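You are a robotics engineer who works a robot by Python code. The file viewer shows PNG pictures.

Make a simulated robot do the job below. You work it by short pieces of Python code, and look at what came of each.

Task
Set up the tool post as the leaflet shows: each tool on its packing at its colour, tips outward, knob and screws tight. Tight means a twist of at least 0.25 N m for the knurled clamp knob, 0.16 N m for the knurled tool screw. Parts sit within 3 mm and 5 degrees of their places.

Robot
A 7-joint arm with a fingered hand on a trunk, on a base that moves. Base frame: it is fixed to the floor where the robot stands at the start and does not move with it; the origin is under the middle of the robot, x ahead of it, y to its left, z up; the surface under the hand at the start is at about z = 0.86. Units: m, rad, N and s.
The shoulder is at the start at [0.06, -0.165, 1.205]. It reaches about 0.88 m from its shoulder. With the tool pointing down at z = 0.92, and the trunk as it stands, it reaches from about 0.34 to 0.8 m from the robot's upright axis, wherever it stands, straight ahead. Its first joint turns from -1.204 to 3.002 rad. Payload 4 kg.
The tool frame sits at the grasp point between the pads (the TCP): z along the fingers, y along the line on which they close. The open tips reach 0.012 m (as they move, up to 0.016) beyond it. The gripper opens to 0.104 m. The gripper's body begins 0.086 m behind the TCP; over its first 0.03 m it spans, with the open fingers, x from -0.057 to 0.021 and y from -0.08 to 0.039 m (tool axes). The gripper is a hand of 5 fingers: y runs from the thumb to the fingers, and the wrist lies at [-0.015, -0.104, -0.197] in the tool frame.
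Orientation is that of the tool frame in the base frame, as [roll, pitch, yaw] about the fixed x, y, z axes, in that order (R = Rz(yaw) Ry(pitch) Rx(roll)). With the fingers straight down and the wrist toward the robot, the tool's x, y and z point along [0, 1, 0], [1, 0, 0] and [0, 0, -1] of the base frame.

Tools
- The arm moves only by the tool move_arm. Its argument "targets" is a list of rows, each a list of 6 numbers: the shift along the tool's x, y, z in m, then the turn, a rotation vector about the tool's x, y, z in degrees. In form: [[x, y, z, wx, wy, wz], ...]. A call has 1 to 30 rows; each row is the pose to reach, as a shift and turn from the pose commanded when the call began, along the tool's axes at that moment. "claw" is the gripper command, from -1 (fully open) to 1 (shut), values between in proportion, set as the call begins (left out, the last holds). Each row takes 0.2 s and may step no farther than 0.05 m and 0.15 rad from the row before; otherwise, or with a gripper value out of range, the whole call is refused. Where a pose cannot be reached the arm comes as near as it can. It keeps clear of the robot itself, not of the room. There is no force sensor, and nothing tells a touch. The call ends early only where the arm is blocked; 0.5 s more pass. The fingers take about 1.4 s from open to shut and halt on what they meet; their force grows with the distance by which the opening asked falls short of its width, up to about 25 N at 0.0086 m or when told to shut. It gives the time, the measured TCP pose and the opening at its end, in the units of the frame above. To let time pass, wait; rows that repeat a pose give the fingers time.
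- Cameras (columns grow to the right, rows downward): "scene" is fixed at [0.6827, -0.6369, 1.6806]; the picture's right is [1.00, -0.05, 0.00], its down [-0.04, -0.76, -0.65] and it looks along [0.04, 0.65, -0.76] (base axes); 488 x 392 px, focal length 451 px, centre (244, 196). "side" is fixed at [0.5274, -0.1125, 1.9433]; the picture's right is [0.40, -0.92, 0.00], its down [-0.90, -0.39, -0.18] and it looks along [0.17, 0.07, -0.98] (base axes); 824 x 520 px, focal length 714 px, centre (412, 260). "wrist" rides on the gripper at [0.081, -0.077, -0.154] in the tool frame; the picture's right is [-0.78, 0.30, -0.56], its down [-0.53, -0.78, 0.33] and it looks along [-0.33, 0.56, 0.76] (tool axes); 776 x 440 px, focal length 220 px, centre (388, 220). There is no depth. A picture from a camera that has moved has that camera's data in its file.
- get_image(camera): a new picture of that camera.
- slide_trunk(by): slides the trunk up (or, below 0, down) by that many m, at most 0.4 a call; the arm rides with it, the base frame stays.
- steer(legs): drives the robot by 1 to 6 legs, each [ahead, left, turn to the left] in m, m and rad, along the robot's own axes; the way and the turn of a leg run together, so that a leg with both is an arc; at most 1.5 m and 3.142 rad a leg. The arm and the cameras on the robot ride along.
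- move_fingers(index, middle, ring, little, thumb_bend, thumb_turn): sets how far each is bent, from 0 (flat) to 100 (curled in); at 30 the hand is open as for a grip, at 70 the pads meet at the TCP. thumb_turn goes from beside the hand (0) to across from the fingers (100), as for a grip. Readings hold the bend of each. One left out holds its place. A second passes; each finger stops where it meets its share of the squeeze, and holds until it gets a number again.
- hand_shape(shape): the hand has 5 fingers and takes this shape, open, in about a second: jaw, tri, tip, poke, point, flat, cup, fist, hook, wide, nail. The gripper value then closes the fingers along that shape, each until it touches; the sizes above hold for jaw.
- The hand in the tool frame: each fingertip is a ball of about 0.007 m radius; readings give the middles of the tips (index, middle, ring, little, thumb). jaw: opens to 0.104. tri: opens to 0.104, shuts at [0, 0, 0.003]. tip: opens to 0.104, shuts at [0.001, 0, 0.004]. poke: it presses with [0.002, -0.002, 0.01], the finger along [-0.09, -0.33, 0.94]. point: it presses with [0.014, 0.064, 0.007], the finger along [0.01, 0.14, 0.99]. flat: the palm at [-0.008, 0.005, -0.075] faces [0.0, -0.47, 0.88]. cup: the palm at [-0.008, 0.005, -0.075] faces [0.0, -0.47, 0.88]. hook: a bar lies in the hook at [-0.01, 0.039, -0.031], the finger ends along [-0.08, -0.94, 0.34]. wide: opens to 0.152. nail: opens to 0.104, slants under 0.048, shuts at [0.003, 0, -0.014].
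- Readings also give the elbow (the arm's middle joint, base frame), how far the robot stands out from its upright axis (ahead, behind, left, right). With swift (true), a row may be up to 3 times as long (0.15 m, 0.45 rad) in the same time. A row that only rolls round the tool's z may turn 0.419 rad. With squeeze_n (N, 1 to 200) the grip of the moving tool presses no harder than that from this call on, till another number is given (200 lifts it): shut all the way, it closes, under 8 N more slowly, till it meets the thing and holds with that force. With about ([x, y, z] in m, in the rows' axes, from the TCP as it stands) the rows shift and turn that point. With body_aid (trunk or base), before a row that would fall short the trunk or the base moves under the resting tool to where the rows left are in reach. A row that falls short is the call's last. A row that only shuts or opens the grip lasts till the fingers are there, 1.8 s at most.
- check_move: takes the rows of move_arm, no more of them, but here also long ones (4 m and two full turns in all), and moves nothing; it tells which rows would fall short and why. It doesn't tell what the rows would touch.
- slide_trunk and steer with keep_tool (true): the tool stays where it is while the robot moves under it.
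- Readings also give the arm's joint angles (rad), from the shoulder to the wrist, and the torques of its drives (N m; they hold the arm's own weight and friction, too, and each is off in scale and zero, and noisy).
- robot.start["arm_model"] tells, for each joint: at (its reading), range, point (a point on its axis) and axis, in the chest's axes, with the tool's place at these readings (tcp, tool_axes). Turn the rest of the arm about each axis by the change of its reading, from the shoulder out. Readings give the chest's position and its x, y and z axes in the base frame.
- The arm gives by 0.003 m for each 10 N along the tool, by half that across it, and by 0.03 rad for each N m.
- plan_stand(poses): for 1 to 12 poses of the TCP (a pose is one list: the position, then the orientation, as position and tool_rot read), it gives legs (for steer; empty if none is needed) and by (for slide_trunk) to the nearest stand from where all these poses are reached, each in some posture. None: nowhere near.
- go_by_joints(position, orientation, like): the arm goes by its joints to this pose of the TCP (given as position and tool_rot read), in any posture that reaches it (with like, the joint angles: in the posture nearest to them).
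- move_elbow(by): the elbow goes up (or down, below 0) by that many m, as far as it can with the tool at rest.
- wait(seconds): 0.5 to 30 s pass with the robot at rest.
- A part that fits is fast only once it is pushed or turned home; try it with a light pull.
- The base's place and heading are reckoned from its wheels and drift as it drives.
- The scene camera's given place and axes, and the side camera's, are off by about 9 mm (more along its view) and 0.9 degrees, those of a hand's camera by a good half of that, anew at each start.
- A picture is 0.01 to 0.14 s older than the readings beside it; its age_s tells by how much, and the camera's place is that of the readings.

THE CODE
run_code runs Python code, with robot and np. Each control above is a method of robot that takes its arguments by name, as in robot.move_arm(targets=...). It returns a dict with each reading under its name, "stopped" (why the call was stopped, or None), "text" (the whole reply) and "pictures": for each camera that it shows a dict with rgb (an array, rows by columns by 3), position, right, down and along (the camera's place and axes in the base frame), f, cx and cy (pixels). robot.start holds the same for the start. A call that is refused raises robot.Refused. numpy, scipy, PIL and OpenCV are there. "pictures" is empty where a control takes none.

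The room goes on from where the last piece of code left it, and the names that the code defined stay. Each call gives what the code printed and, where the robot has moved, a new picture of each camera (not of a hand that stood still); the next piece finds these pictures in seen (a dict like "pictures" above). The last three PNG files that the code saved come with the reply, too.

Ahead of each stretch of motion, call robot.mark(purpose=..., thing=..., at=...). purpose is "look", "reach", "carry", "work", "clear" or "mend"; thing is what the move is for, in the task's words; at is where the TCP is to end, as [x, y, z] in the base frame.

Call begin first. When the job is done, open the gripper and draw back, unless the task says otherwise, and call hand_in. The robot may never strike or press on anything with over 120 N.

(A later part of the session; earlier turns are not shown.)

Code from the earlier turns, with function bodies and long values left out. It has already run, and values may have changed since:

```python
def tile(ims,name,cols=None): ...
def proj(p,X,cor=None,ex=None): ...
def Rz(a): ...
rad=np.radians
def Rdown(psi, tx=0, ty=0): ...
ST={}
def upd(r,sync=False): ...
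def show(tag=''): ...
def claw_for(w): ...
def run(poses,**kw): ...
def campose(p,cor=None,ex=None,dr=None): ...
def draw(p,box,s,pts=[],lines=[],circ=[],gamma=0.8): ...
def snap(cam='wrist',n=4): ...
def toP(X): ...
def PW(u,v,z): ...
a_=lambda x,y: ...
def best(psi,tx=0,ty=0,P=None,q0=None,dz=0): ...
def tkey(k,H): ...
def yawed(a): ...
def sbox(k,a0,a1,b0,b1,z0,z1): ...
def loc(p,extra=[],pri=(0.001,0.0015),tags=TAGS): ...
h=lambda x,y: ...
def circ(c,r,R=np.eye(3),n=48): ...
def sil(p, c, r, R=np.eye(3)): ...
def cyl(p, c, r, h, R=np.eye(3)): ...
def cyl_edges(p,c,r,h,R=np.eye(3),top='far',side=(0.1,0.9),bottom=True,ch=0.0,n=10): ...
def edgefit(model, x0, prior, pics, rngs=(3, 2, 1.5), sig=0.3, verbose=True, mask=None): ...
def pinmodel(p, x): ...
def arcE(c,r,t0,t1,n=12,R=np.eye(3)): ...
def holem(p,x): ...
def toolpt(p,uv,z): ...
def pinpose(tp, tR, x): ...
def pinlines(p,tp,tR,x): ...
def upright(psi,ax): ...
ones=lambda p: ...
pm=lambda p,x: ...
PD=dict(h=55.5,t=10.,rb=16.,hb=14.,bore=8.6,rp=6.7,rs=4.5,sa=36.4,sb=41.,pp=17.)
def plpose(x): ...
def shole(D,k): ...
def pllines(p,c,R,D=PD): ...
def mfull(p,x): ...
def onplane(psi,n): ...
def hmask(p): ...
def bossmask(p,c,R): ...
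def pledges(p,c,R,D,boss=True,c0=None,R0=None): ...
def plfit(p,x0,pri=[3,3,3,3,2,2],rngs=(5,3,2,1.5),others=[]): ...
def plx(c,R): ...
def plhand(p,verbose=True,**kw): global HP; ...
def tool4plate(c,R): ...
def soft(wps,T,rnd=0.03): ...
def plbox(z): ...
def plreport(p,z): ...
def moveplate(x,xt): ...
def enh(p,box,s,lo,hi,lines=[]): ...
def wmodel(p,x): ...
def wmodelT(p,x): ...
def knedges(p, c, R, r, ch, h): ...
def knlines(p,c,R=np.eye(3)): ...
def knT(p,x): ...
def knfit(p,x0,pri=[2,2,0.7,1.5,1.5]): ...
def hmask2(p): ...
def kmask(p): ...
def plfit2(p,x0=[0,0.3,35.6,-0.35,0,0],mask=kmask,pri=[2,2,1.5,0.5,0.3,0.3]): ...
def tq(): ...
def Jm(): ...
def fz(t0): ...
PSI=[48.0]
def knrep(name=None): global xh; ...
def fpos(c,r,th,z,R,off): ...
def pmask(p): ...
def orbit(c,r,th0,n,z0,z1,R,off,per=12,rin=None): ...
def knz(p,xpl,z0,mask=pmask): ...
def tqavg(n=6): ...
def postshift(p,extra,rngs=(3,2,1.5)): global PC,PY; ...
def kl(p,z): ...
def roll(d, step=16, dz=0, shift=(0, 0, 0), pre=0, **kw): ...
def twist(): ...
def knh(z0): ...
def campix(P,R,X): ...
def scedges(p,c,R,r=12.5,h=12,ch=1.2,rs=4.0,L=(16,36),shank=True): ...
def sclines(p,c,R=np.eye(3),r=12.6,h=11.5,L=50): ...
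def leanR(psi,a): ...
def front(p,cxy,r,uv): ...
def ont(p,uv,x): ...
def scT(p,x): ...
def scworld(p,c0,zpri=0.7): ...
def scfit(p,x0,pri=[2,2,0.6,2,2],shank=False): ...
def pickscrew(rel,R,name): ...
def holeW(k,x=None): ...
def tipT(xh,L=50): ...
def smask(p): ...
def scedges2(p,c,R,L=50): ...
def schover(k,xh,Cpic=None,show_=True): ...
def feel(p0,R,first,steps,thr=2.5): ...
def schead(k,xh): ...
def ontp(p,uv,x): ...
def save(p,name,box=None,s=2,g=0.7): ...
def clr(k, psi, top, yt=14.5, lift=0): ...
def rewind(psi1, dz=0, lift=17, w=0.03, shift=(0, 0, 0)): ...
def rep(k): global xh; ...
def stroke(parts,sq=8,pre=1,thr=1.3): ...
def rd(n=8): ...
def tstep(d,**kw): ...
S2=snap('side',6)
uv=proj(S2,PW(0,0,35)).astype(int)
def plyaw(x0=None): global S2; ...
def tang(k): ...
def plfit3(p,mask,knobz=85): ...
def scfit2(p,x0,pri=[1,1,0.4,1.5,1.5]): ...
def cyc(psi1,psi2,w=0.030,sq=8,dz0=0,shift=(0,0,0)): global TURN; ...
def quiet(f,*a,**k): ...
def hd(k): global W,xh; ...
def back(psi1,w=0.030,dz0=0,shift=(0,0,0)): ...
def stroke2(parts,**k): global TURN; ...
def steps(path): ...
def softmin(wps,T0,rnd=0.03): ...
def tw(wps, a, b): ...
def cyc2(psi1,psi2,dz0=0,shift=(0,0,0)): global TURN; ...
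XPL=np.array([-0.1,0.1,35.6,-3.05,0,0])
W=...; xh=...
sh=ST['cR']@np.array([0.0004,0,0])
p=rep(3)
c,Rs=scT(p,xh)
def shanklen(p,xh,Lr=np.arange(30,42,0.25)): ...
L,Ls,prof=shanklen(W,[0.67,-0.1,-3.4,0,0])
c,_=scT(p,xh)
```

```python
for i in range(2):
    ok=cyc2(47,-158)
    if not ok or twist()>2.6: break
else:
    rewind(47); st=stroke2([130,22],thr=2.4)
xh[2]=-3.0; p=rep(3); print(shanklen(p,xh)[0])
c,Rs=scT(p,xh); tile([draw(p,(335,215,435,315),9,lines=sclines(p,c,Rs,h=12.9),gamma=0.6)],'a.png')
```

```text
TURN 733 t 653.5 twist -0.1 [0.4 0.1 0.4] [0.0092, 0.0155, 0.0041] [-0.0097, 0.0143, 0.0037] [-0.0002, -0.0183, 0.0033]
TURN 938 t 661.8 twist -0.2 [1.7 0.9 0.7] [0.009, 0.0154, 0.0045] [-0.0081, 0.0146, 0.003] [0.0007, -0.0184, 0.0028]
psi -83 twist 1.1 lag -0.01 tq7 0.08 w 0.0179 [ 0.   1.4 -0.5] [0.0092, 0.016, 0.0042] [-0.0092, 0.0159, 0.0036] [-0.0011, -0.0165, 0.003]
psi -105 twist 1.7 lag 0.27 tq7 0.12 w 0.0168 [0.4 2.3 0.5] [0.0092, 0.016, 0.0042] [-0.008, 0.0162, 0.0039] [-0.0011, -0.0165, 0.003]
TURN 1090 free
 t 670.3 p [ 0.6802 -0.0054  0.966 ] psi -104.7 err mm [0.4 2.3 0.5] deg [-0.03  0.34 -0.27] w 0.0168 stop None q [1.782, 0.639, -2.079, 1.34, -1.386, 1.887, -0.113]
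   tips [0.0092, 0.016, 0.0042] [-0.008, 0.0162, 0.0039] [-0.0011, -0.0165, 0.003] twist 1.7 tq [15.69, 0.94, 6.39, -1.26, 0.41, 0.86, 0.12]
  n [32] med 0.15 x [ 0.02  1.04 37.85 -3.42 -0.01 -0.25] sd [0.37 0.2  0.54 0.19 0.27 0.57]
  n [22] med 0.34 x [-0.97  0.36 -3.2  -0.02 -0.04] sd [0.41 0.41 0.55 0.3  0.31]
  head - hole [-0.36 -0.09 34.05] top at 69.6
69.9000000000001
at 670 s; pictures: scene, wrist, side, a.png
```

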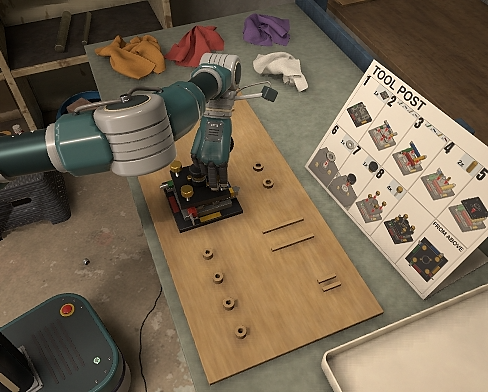

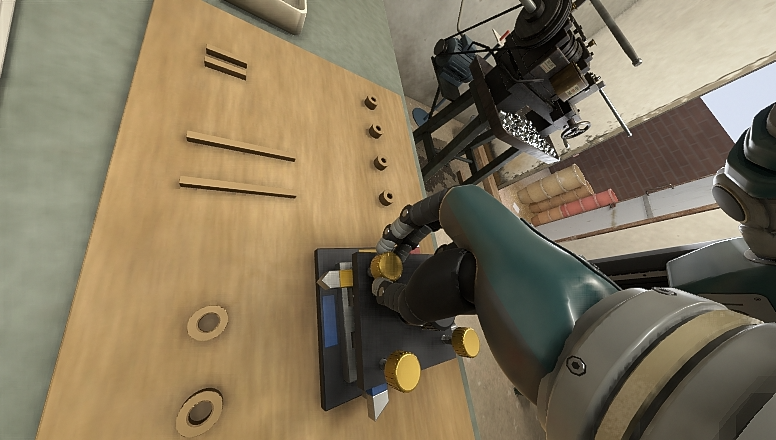

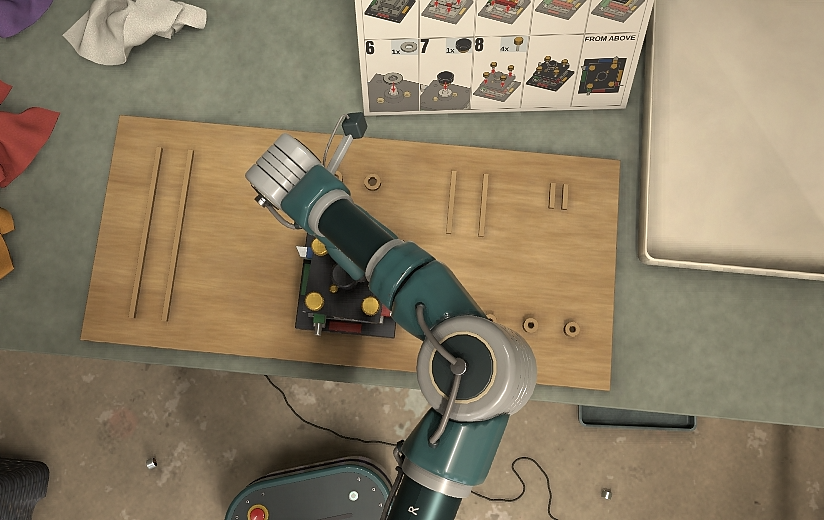

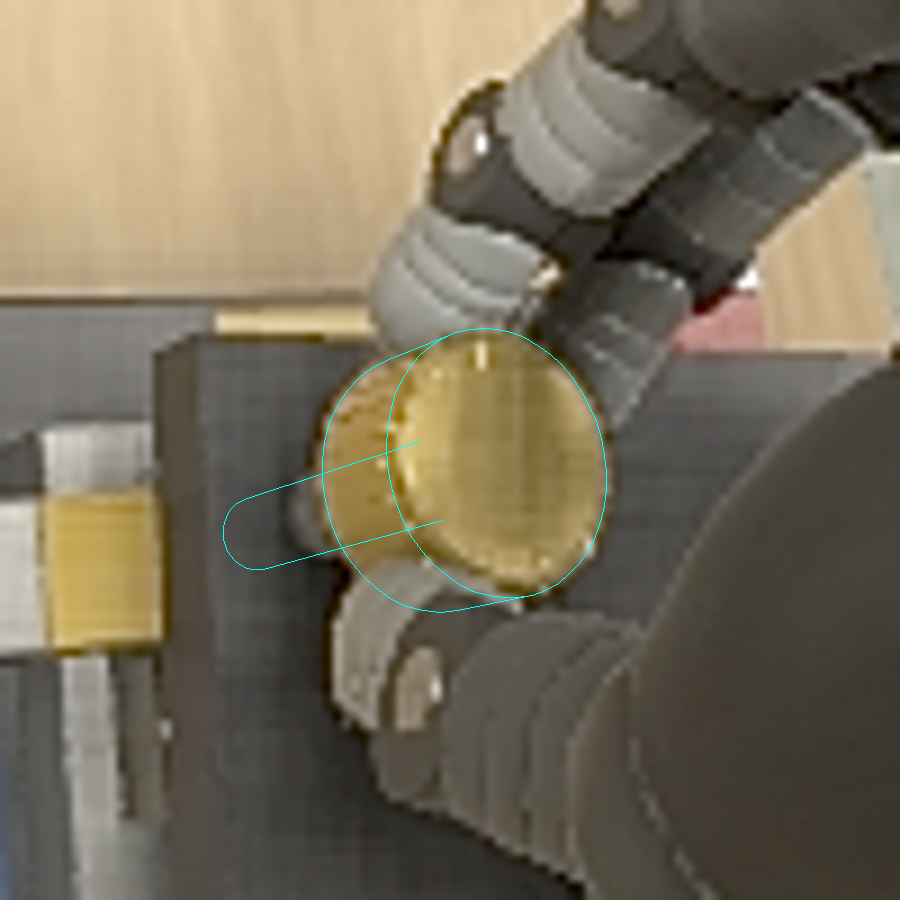

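```python
tstep(22,pre=1,claw=1,squeeze_n=25); W1=snap('wrist',4); l,t=tstep(9)
W2=snap('wrist',4); xs=plyaw(XPL); postshift(S2,plbox(36))
tile([draw(W1,(355,240,415,295),14,gamma=0.6),draw(W2,(355,240,415,295),14,gamma=0.6)],'a.png')
```

```text
psi -127 twist 3.1 lag 0.39 tq7 0.24 w 0.0129 [0.8 2.3 0.4] [0.0105, 0.013, 0.0035] [-0.0103, 0.0157, 0.0028] [-0.003, -0.0162, 0.0034]
psi -136 twist 3.0 lag 0.45 tq7 0.26 w 0.0129 [0.9 2.2 0.4] [0.0105, 0.013, 0.0035] [-0.0103, 0.0157, 0.0028] [-0.0029, -0.0153, 0.0031]
  n [89] med 0.46 x [-0.56  0.03 35.6  -3.28  0.    0.  ] sd [0.22 0.16 0.01 0.25 0.01 0.01]
  n [86] med 0.44 x [-0.64  0.1  35.6  -3.42  0.    0.  ] sd [0.23 0.16 0.01 0.26 0.01 0.01]
115 [0.79 0.21 0.09] med 0.3229375908454121
at 672 s; pictures: scene, wrist, side, a.png
```

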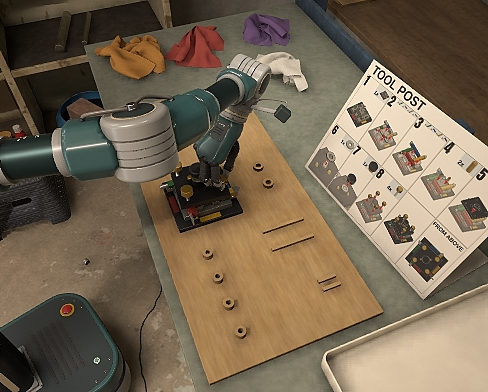

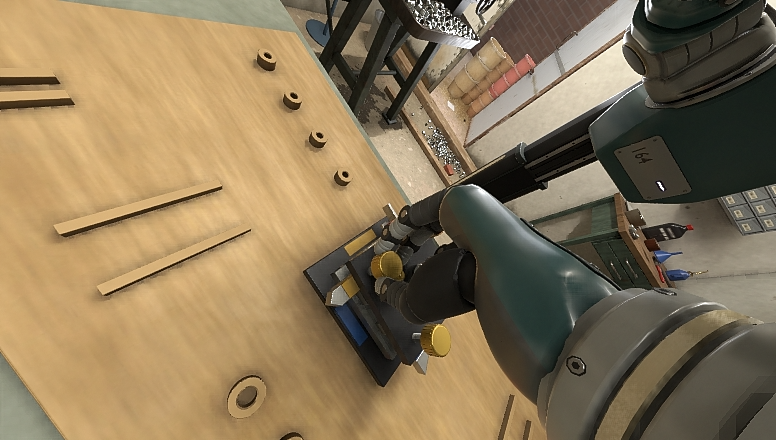

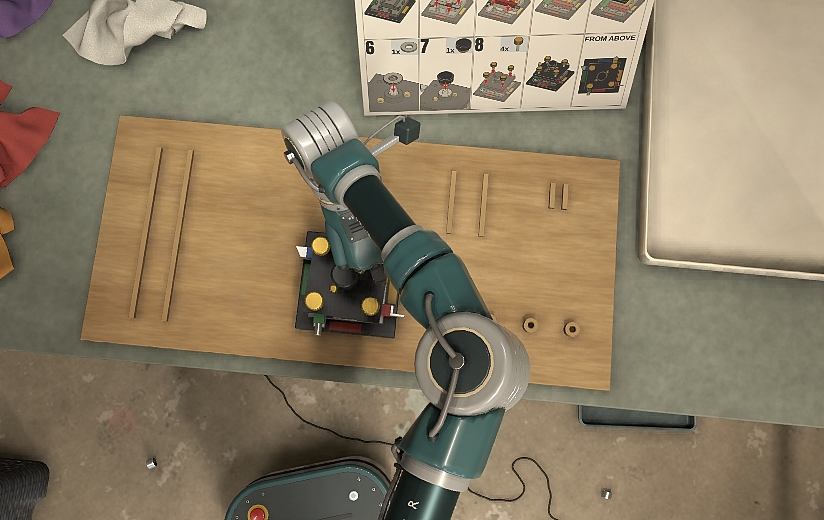

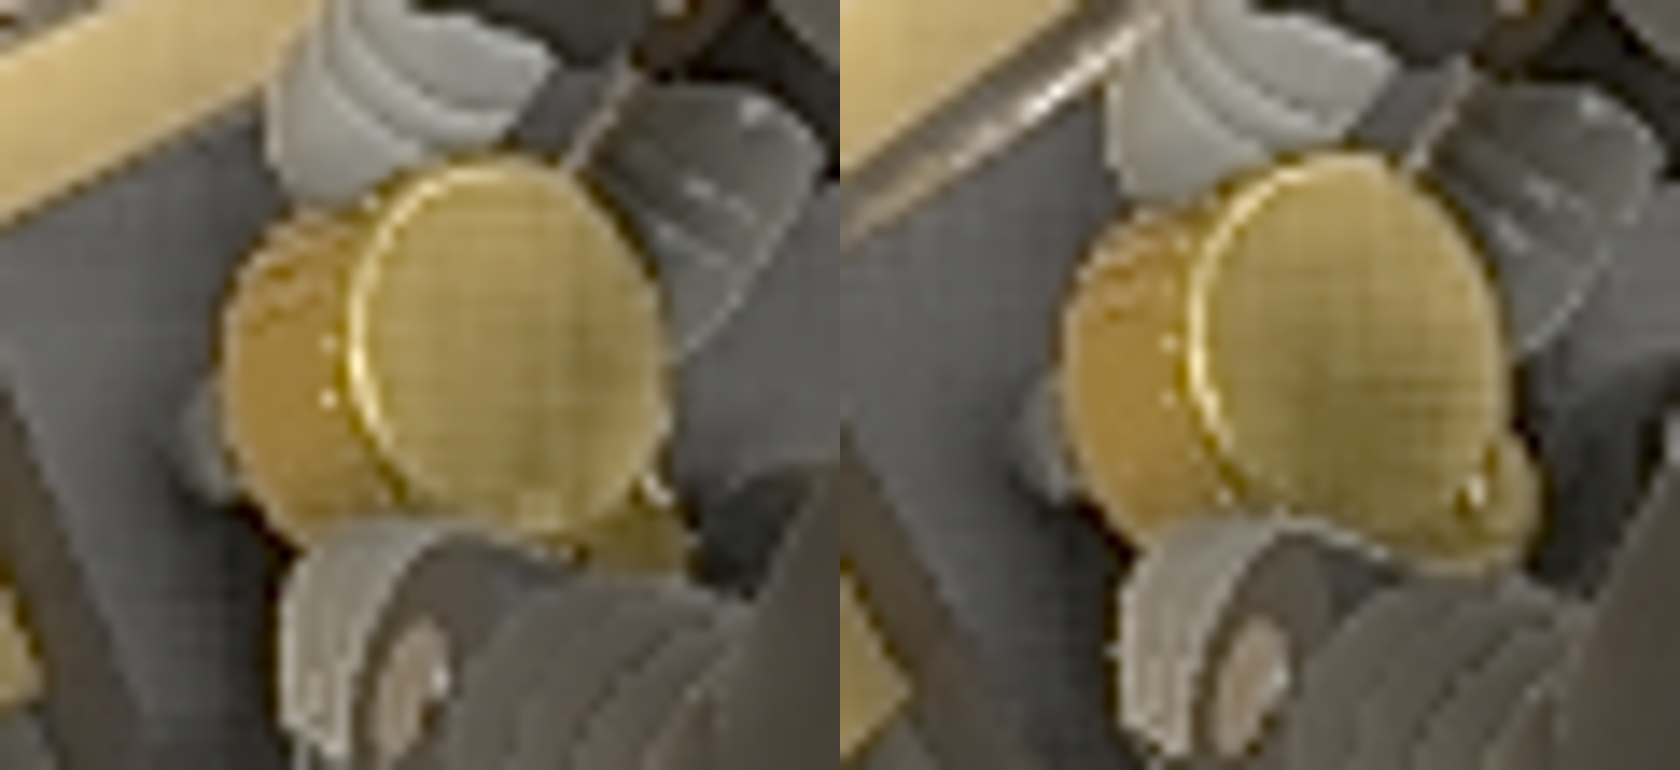

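```python
l,t=tstep(10); W2=snap('wrist',4)
g=ST['cp']+tang(3)*0.0045; R=ST['cR']@Rz(rad(-5))
robot.mark(purpose='mend',thing='top plate',at=[float(v) for v in g])
p0,R0=ST['cp'].copy(),ST['cR'].copy()
run([(p0+(g-p0)*s,R0@Rz(rad(-5*s))) for s in (0.3,0.6,0.85,1)]); PSI[0]+=5; show(); print(twist(),tq(),ST['r']['fingertips'])
xs=plyaw([0.3,0.3,35.6,-1.5,0,0]); postshift(S2,plbox(36))
W=snap('wrist',6); loc(W,plbox(36)); xw=plfit2(W,x0=[0,0,35.6,xs[3],0,0],mask=smask,pri=[2,2,1.5,2,0.3,0.3])
tile([draw(W2,(355,240,415,295),14,gamma=0.6),draw(W,(355,240,415,295),14,gamma=0.6)],'a.png')
tile([draw(S2,(uv[0]-70,uv[1]-65,uv[0]+70,uv[1]+72),7,lines=pllines(S2,*plpose(xs)),gamma=0.6)],'b.png')
```

```text
psi -146 twist 5.0 lag 0.88 tq7 0.38 w 0.0127 [2.2 0.9 0.2] [0.0105, 0.013, 0.0035] [-0.0103, 0.0157, 0.0028] [-0.0049, -0.0153, 0.002]
 t 674.1 p [ 0.6799 -0.0075  0.9649] psi -141.3 err mm [-1.7 -3.9 -0.6] deg [-0.44  0.11  0.34] w 0.0091 stop None q [1.7, 0.63, -2.002, 1.086, -1.115, 1.934, 0.316]
-16.85 [18.69 -3.24  9.45 -1.96  0.83 -1.12 -0.17] [[0.0075, 0.0054, 0.0016], [-0.0092, 0.009, 0.0017], [-0.0254, -0.0036, -0.0654], [-0.0368, -0.0057, -0.0702], [0.016, 0.0079, -0.0062]]
  n [74] med 0.78 x [ 1.16  0.55 35.6  -1.56 -0.   -0.  ] sd [0.28 0.25 0.01 0.32 0.01 0.01]
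  n [76] med 0.75 x [ 1.25  1.31 35.6  -1.81  0.   -0.  ] sd [0.25 0.25 0.01 0.34 0.01 0.01]
109 [-0.34  0.   -0.29] med 0.3361717548141068
  locate n 29 med 0.06 ex [ 1.   0.7  0.4 -0.3  0.2 -0.1]
true [ 0.6786 -0.0074  0.9645] psi -141.31 true-cmd mm [-3.  -3.8 -1. ] deg [-0.45  0.09  0.31]
  n [33] med 0.66 x [-0.05 -2.58 35.5  -0.88 -0.01 -0.02] sd [0.71 0.34 1.43 0.46 0.3  0.3 ]
at 674 s; pictures: scene, wrist, side, a.png, b.png
```

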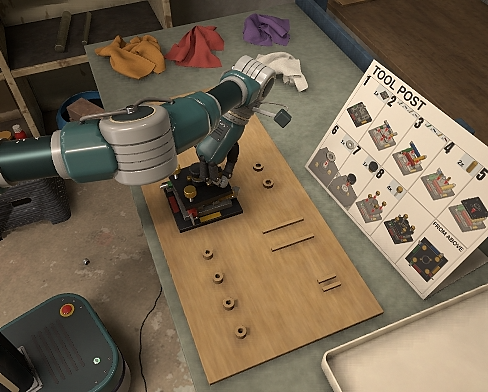

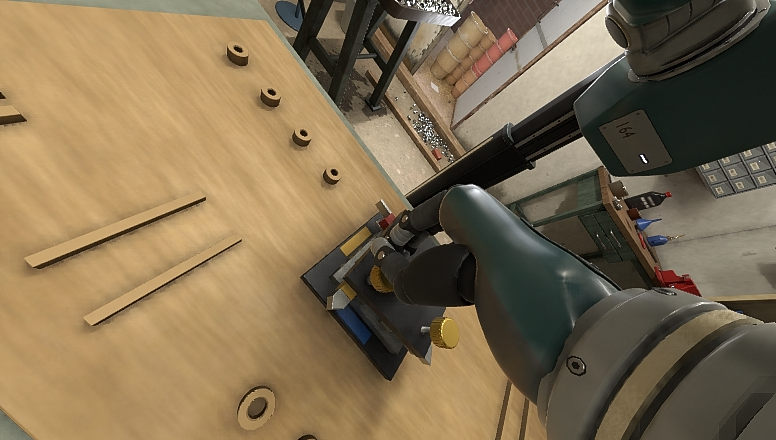

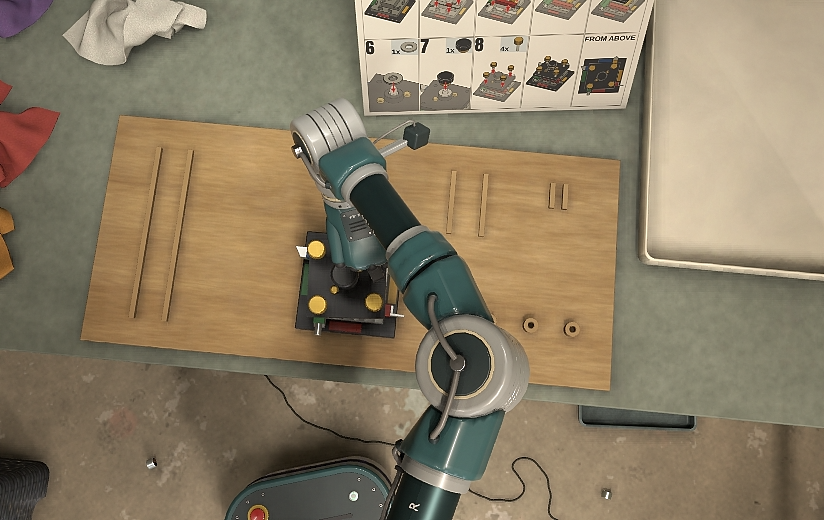

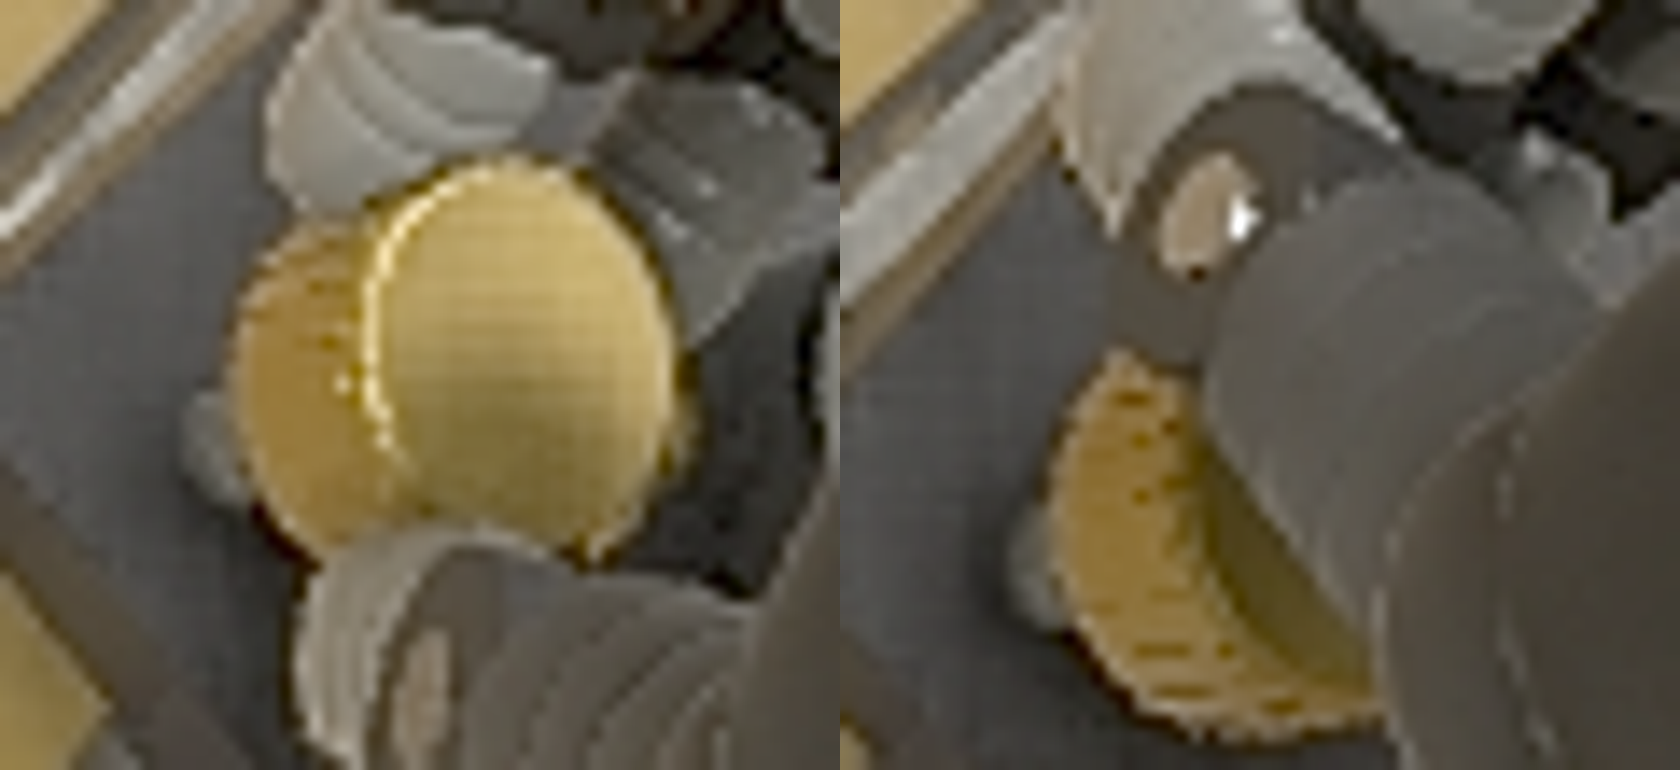

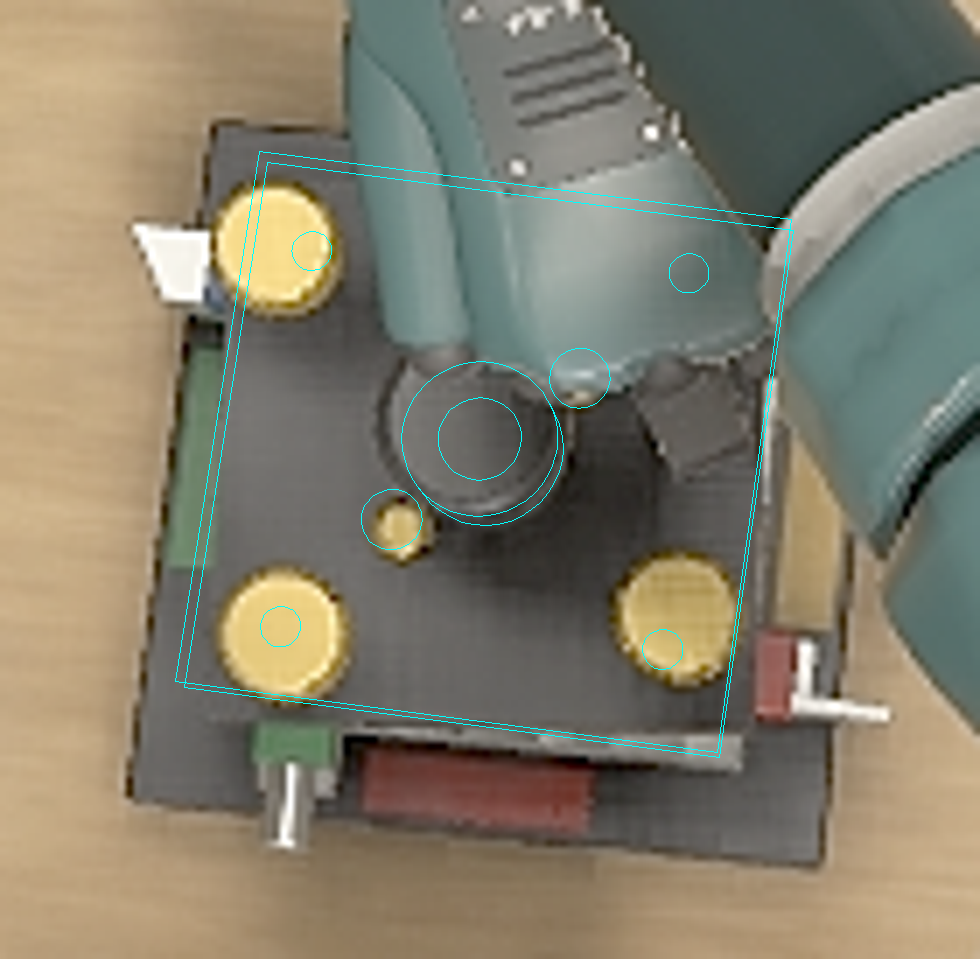

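```python
def heads(p,x0,ks=(0,1,2,3),top=70.0):
    def E(p,x):
        c,R=plpose([x[0],x[1],35.6,x[2],0,0]); X=[];T=[]
        for k in ks:
            h=c+R@shole(PD,k)+[0,0,(top-35.6)/1000]; a,b=scedges(p,h,np.eye(3),12.5,12.9,shank=False); X.append(a); T.append(b)
        return np.concatenate(X),np.concatenate(T)
    return edgefit(E,x0,[2,2,3],[p],rngs=(3,2,1.5))
xs=plyaw([0,0,35.6,4,0,0]); xk=heads(S2,[0,0,4],ks=(0,1,2))
L=pllines(S2,*plpose(xs))
for k in range(4): L+=cyl(S2,holeW(k,[xk[0],xk[1],35.6,xk[2],0,0])+[0,0,0.0344],0.0125,0.0129,np.eye(3))
tile([draw(S2,(uv[0]-70,uv[1]-65,uv[0]+70,uv[1]+72),7,lines=L,gamma=0.6)],'b.png')
tile([draw(W,(285,195,475,395),5,lines=pllines(W,*plpose(xs)),gamma=0.5)],'a.png'); print(ST['r']['bend'])
```

```text
n [89] med 0.45 x [-0.44  0.21 35.6   4.48 -0.   -0.  ] sd [0.22 0.17 0.01 0.25 0.01 0.01]
  n [92] med 0.45 x [-0.54  0.21 35.6   4.59 -0.   -0.  ] sd [0.21 0.16 0.01 0.24 0.01 0.01]
  n [88] med 0.50 x [-0.1   0.4   4.62] sd [0.22 0.22 0.24]
[71.0, 70.0, 100.0, 100.0, 74.0, 94.0]
at 674 s; pictures: b.png, a.png
```

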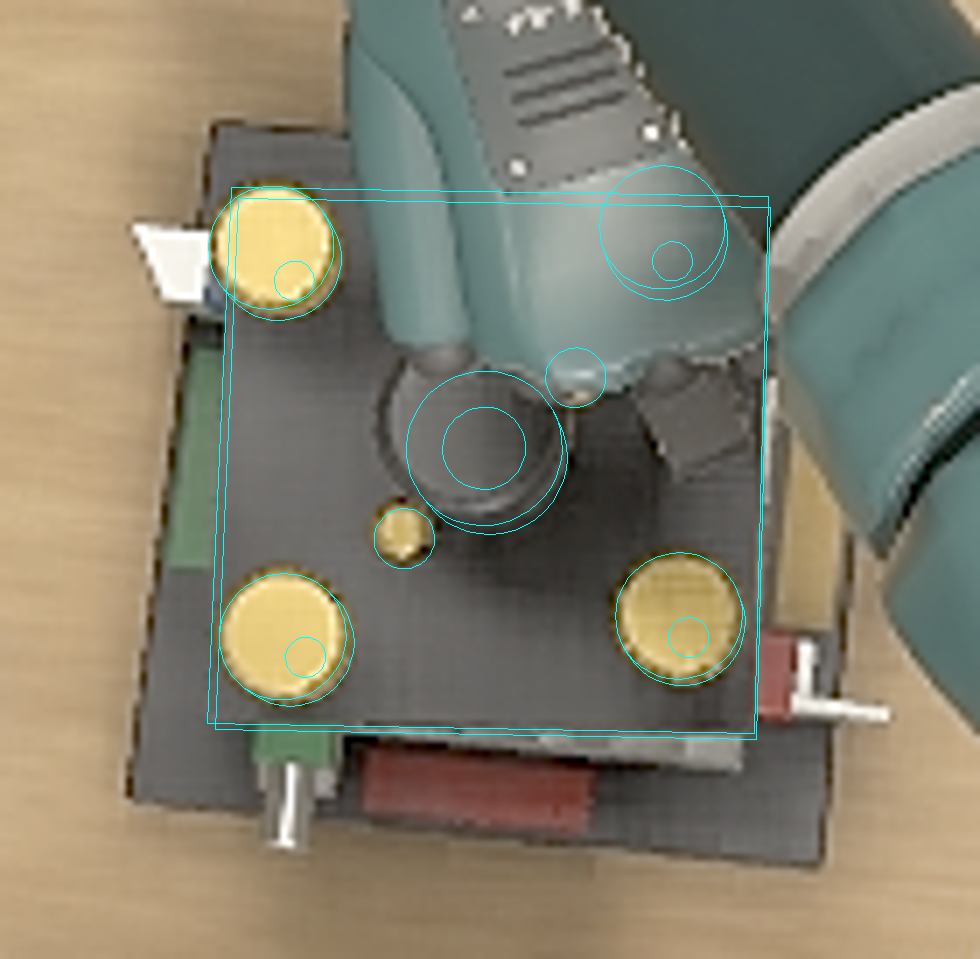

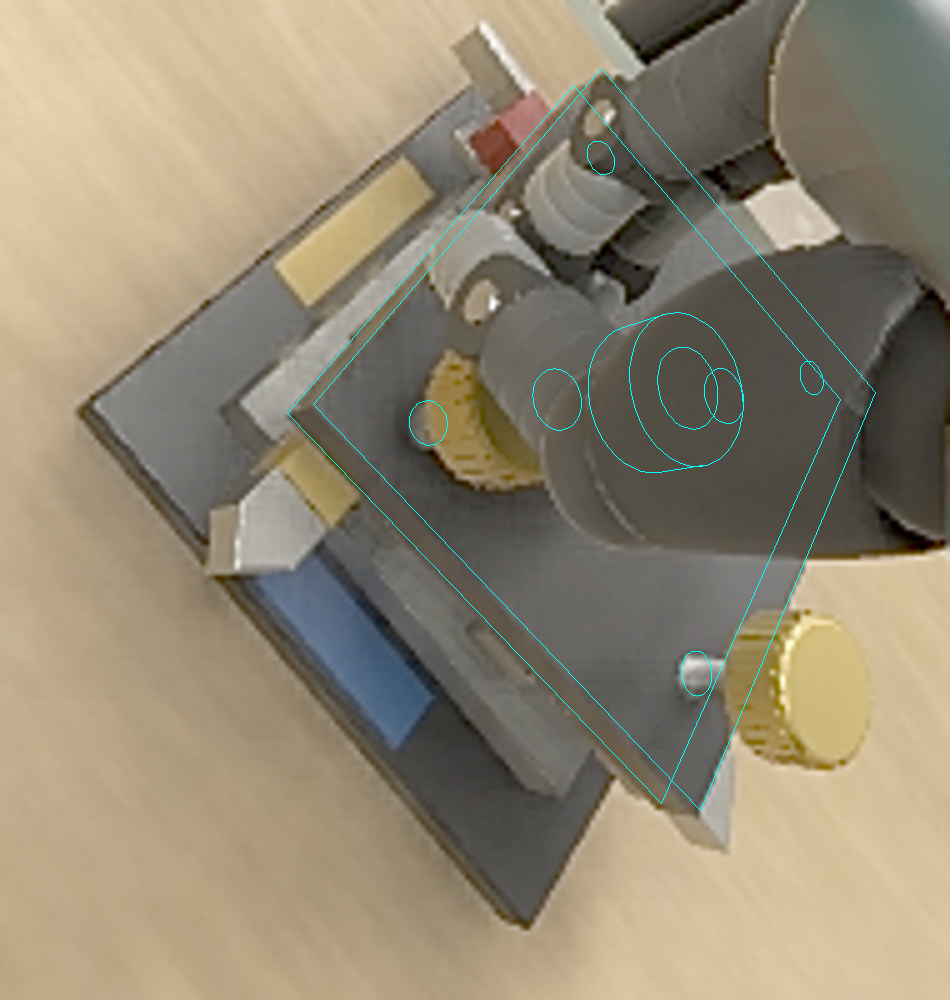

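```python
robot.mark(purpose='mend',thing='top plate',at=[float(v) for v in ST['cp']+[0,0,0.018]])
upd(robot.move_fingers(index=59,middle=59)); show(); print(ST['r']['fingertips'])
p0,R0=ST['cp'].copy(),ST['cR'].copy()
run([(p0+[0,0,0.008],R0),(p0+[0,0,0.018],R0)]); show(); print(ST['r']['fingertips'])
xs=plyaw([0,0,35.6,4,0,0]); xk=heads(S2,[0,0,4],ks=(0,1,2)); postshift(S2,plbox(36))
```

```text
t 675.6 p [ 0.682  -0.0033  0.9659] psi -141.2 err mm [0.4 0.3 0.4] deg [ 0.09 -0.17  0.22] w 0.0006 stop None q [1.702, 0.628, -1.998, 1.084, -1.115, 1.929, 0.314]
[[0.0058, 0.0235, 0.004], [-0.0098, 0.0219, 0.0032], [-0.0254, -0.0036, -0.0654], [-0.0368, -0.0057, -0.0702], [0.0058, 0.0185, -0.0092]]
 t 676.5 p [ 0.6813 -0.0044  0.9826] psi -141.2 err mm [-0.3 -0.8 -0.9] deg [ 0.09 -0.17  0.22] w 0.0006 stop None q [1.728, 0.634, -1.99, 1.091, -1.108, 1.96, 0.321]
[[0.0058, 0.0235, 0.004], [-0.0097, 0.0219, 0.0044], [-0.0254, -0.0036, -0.0654], [-0.0368, -0.0057, -0.0702], [0.0058, 0.0185, -0.0092]]
  n [84] med 0.45 x [-0.67  0.5  35.6   4.21 -0.   -0.  ] sd [0.23 0.18 0.01 0.27 0.01 0.01]
  n [86] med 0.46 x [-0.7   0.51 35.6   4.35 -0.   -0.  ] sd [0.23 0.18 0.01 0.28 0.01 0.01]
  n [87] med 0.42 x [0.52 0.07 4.74] sd [0.19 0.22 0.23]
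117 [ 2.53  0.14 -0.07] med 0.3271063224009775
at 677 s; pictures: scene, wrist, side
```

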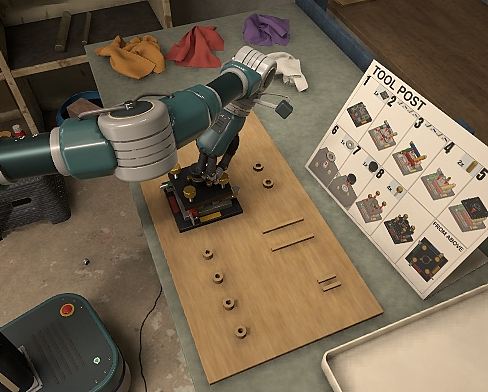

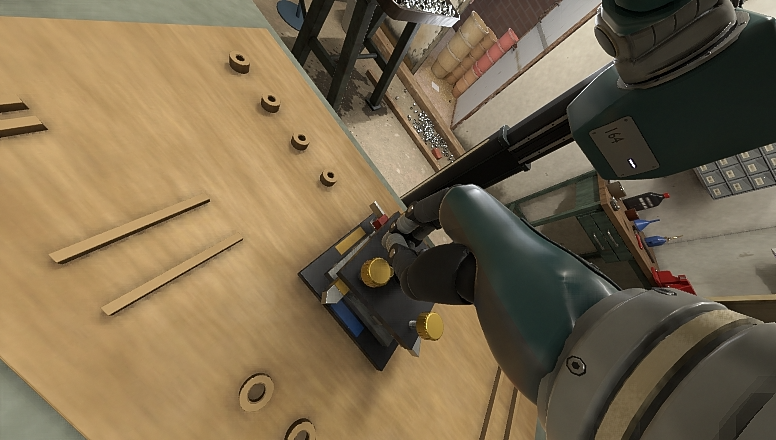

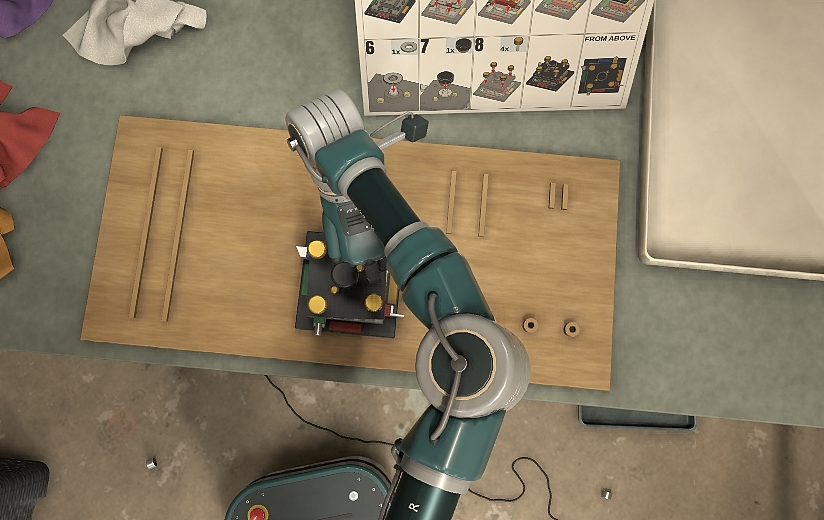

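```python
big=[([-64,-64,22],[64,64,38])]
postshift(S2,big)
W=snap('wrist',6); XPL=np.array([0,0.3,35.6,4.5,0,0]); loc(W,big); xw=plfit3(W,smask,80.5)
c,rel=scworld(W,holeW(3,xw)+[0,0,0.0344],zpri=0.3); print(toP(c),toP(holeW(3,xw)))
sq=[[PW(74.4*a,74.4*b,-14.15) for a,b in ((1,1),(1,-1),(-1,-1),(-1,1),(1,1))]]
tile([draw(W,(285,195,475,395),4,lines=pllines(W,*plpose(xw))+cyl(W,c,0.0125,0.0129,np.eye(3)),gamma=0.5),draw(S2,(uv[0]-70,uv[1]-65,uv[0]+70,uv[1]+72),6,lines=sq,gamma=0.6)],'a.png')
```

```text
66 [-0.48  0.36  0.03] med 0.21428296769664523
  locate n 12 med 0.16 ex [-0.5  0.5  0.1 -0.3 -0.3 -0. ]
true [ 0.6815 -0.0035  0.9822] psi -141.17 true-cmd mm [-0.2  0.  -1.4] deg [ 0.08 -0.14  0.17]
  n [44] med 0.22 x [ 0.6   0.16 35.95  3.44  0.07 -0.03] sd [0.4  0.29 0.93 0.2  0.3  0.29]
  n [32] med 0.14 x [682.3   -1.59 968.53] sd [0.23 0.14 0.31]
  head top in tool [-1.  -1.8 13.6]
[ 44.5907 -33.3608  70.3984] [ 44.4009 -33.4659  35.9352]
at 677 s; pictures: a.png
```

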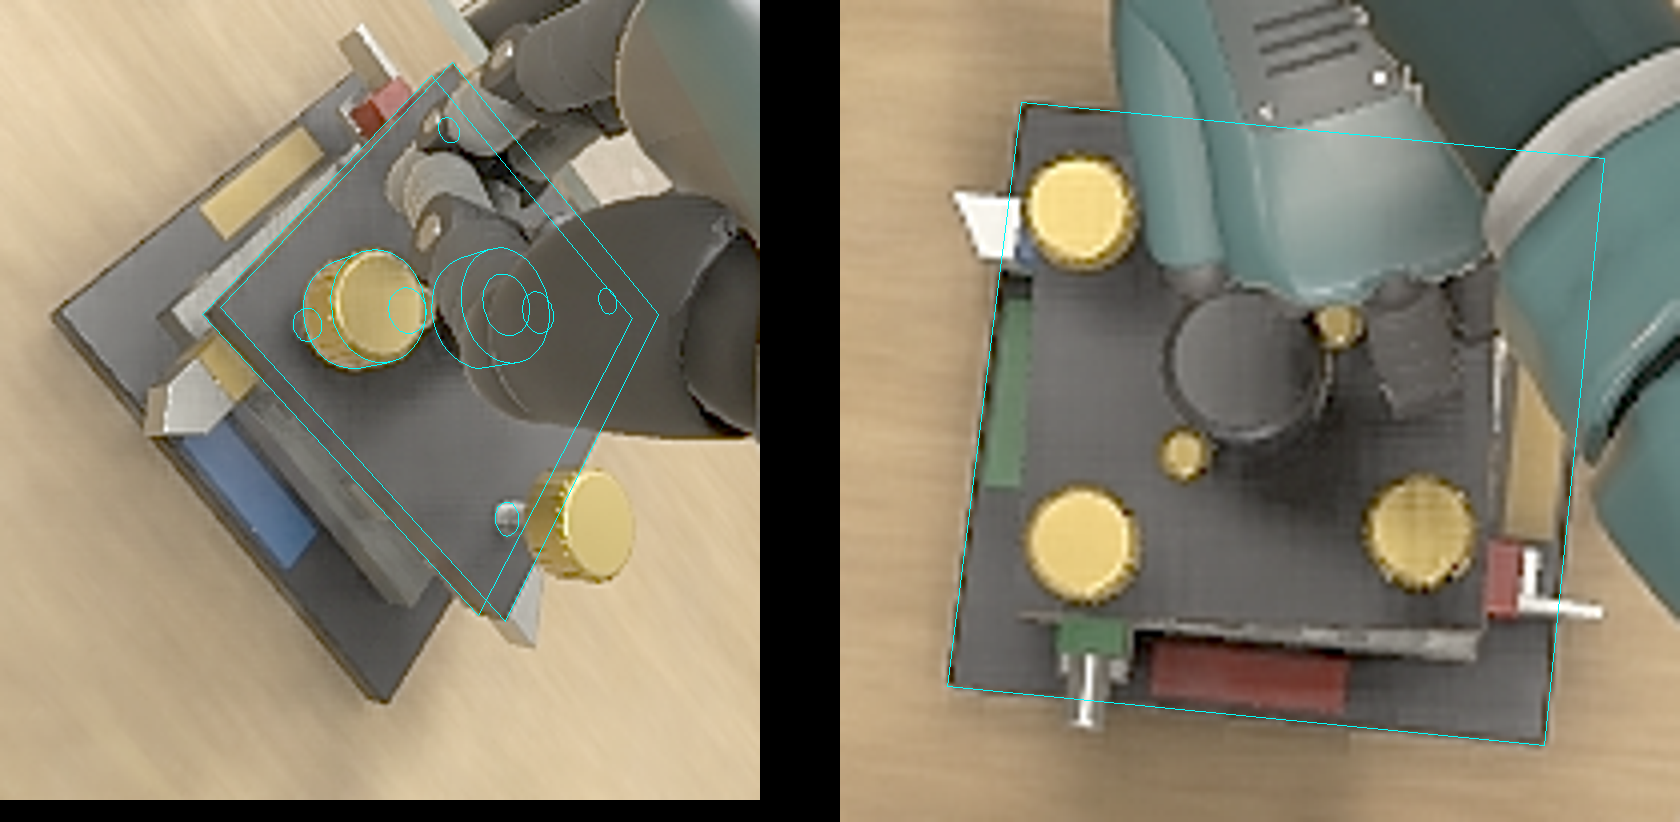

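```python
R=Rdown(-103); p0=ST['cp'].copy(); g=p0+ST['cR']@(rel-np.array([0,0,-0.0030]))
robot.mark(purpose='mend',thing='top plate',at=[float(v) for v in g])
h=np.r_[g[:2],p0[2]+0.001]
path=[(p0+[0,0,0.001],Rdown(-139))]+[(p0+(h-p0)*s+[0,0,0.0005],Rdown(a)) for s,a in ((0.3,-131),(0.6,-123),(0.9,-115))]+[(h-[0,0,0.002],Rdown(-108)),(h-[0,0,0.008],Rdown(-104)),(g+[0,0,0.003],R),(g,R)]
run(path,claw=claw_for(0.031),squeeze_n=18); PSI[0]=-103; show(); print(ST['r']['fingertips'])
XPL=np.array([0.2,0.3,35.6,4.0,0,0]); W,xh,d=schead(3,[0,0,-3,0,0]); Wa=W
c,Rs=scT(W,xh); tile([draw(W,(335,215,435,315),9,lines=sclines(W,c,Rs,h=12.9),gamma=0.6)],'a.png')
```

```text
t 678.5 p [ 0.6824 -0.0013  0.9665] psi -103.1 err mm [-0.1  0.4 -0.4] deg [-0.03 -0.06  0.12] w 0.0301 stop None q [1.766, 0.623, -2.059, 1.319, -1.407, 1.897, -0.141]
[[0.0087, 0.0221, 0.0035], [-0.0095, 0.0224, 0.0044], [-0.0247, -0.007, -0.0551], [-0.0363, -0.0084, -0.0615], [-0.0004, -0.0237, 0.0035]]
  n [33] med 0.12 x [ 0.35  1.25 36.64  3.49 -0.07 -0.16] sd [0.36 0.21 0.61 0.18 0.29 0.37]
  n [28] med 0.28 x [ 0.34 -0.31 -3.11 -0.01 -0.03] sd [0.23 0.26 0.35 0.3  0.3 ]
  head - hole [ 0.38 -0.04 34.67] top at 70.3
at 679 s; pictures: scene, wrist, side, a.png
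```

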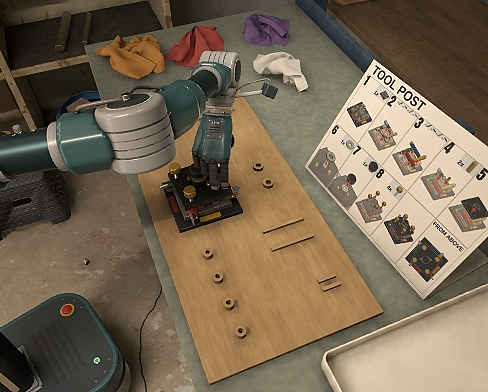

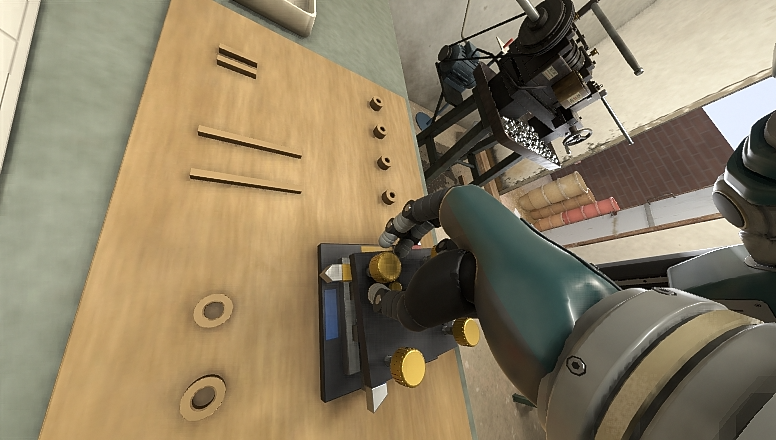

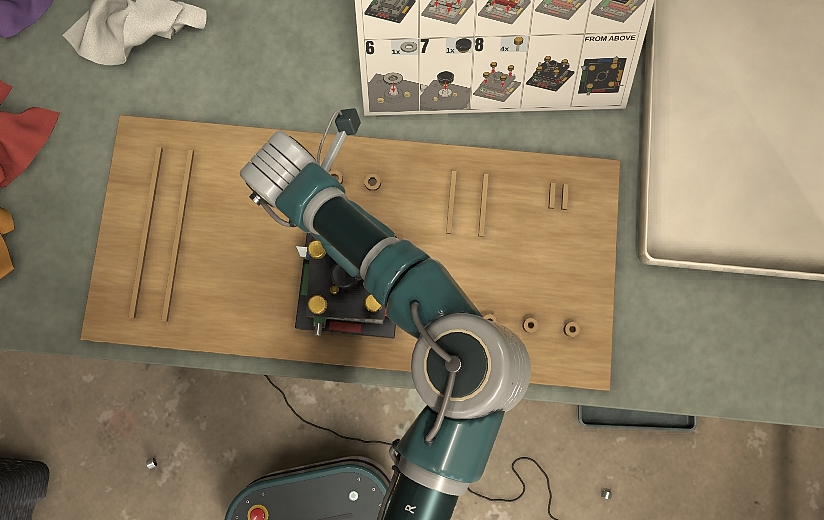

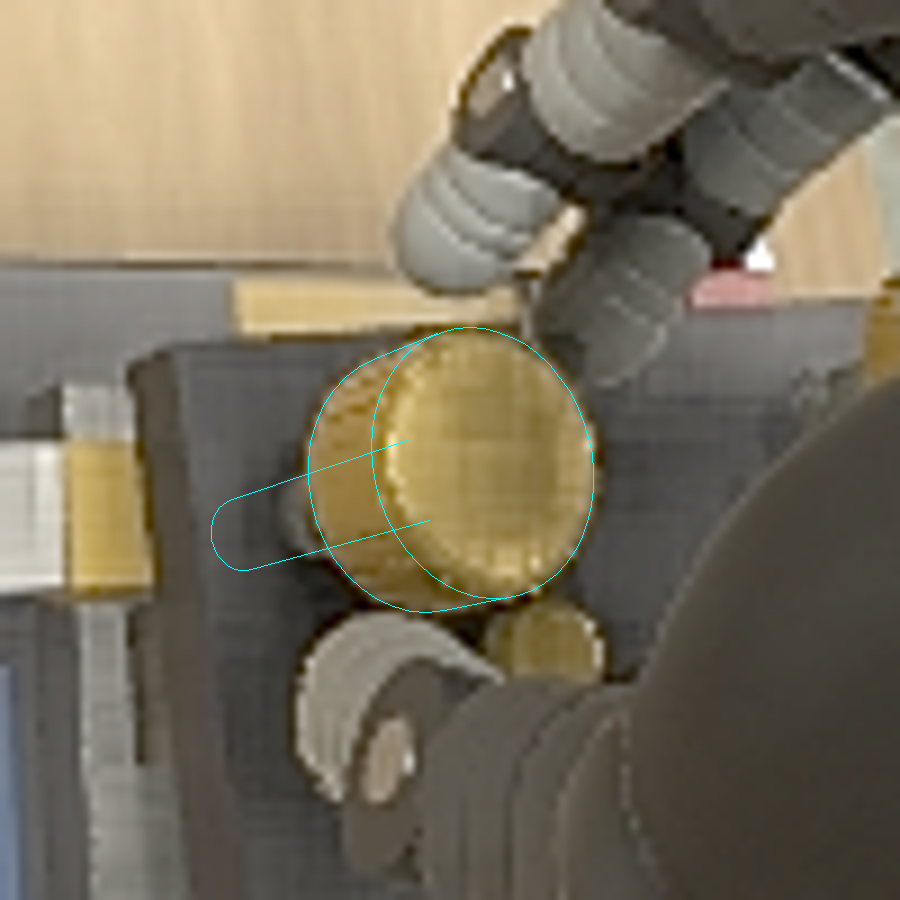

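```python
def ease(mm,turn,pre=0,**kw):
    h=holeW(3)-PW(0,0,35.6); t=np.array([h[1],-h[0],0]); t/=np.linalg.norm(t); p0,R0=ST['cp'].copy(),ST['cR'].copy()
    S_=(0.25,0.55,0.85,1) if abs(mm)>2 else (0.5,1)
    run([(p0,R0)]*pre+[(p0+t*mm/1000*s,R0@Rz(rad(turn*s))) for s in S_],**kw); PSI[0]-=turn; show(); r=ST['r']
    print('twist %.1f'%twist(),tq(),r['fingertips'][0],r['fingertips'][1],r['fingertips'][4])
ease(3.5,8,pre=1,claw=1,squeeze_n=25)
S2=snap('side',6); xk=heads(S2,[0,0,2],ks=(0,1)); XPL=np.array([0,0,35.6,xk[2],0,0]); W,xh,d=schead(3,[0,0,-3,0,0])
tile([draw(Wa,(355,240,415,295),14,gamma=0.6),draw(W,(355,240,415,295),14,gamma=0.6)],'a.png')
```

```text
t 680.5 p [ 0.682  -0.0045  0.9661] psi -111.0 err mm [ 0.7  0.5 -0.8] deg [0.09 0.17 0.03] w 0.0164 stop None q [1.754, 0.632, -2.044, 1.283, -1.351, 1.911, -0.044]
twist 1.5 [15.44  0.49  5.94 -1.45  0.5   1.03  0.01] [0.0091, 0.0131, 0.004] [-0.0082, 0.0135, 0.0031] [-0.0011, -0.0166, 0.0017]
  n [62] med 0.36 x [-0.18 -0.68  0.54] sd [0.31 0.23 0.34]
  n [31] med 0.14 x [ 0.87  1.12 37.52  0.38 -0.01 -0.16] sd [0.53 0.29 0.93 0.24 0.29 0.41]
  n [20] med 0.26 x [-0.74 -0.32 -3.11 -0.02 -0.03] sd [0.25 0.32 0.35 0.3  0.3 ]
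  head - hole [-0.07 -0.1  34.06] top at 69.7
at 681 s; pictures: scene, wrist, side, a.png
```

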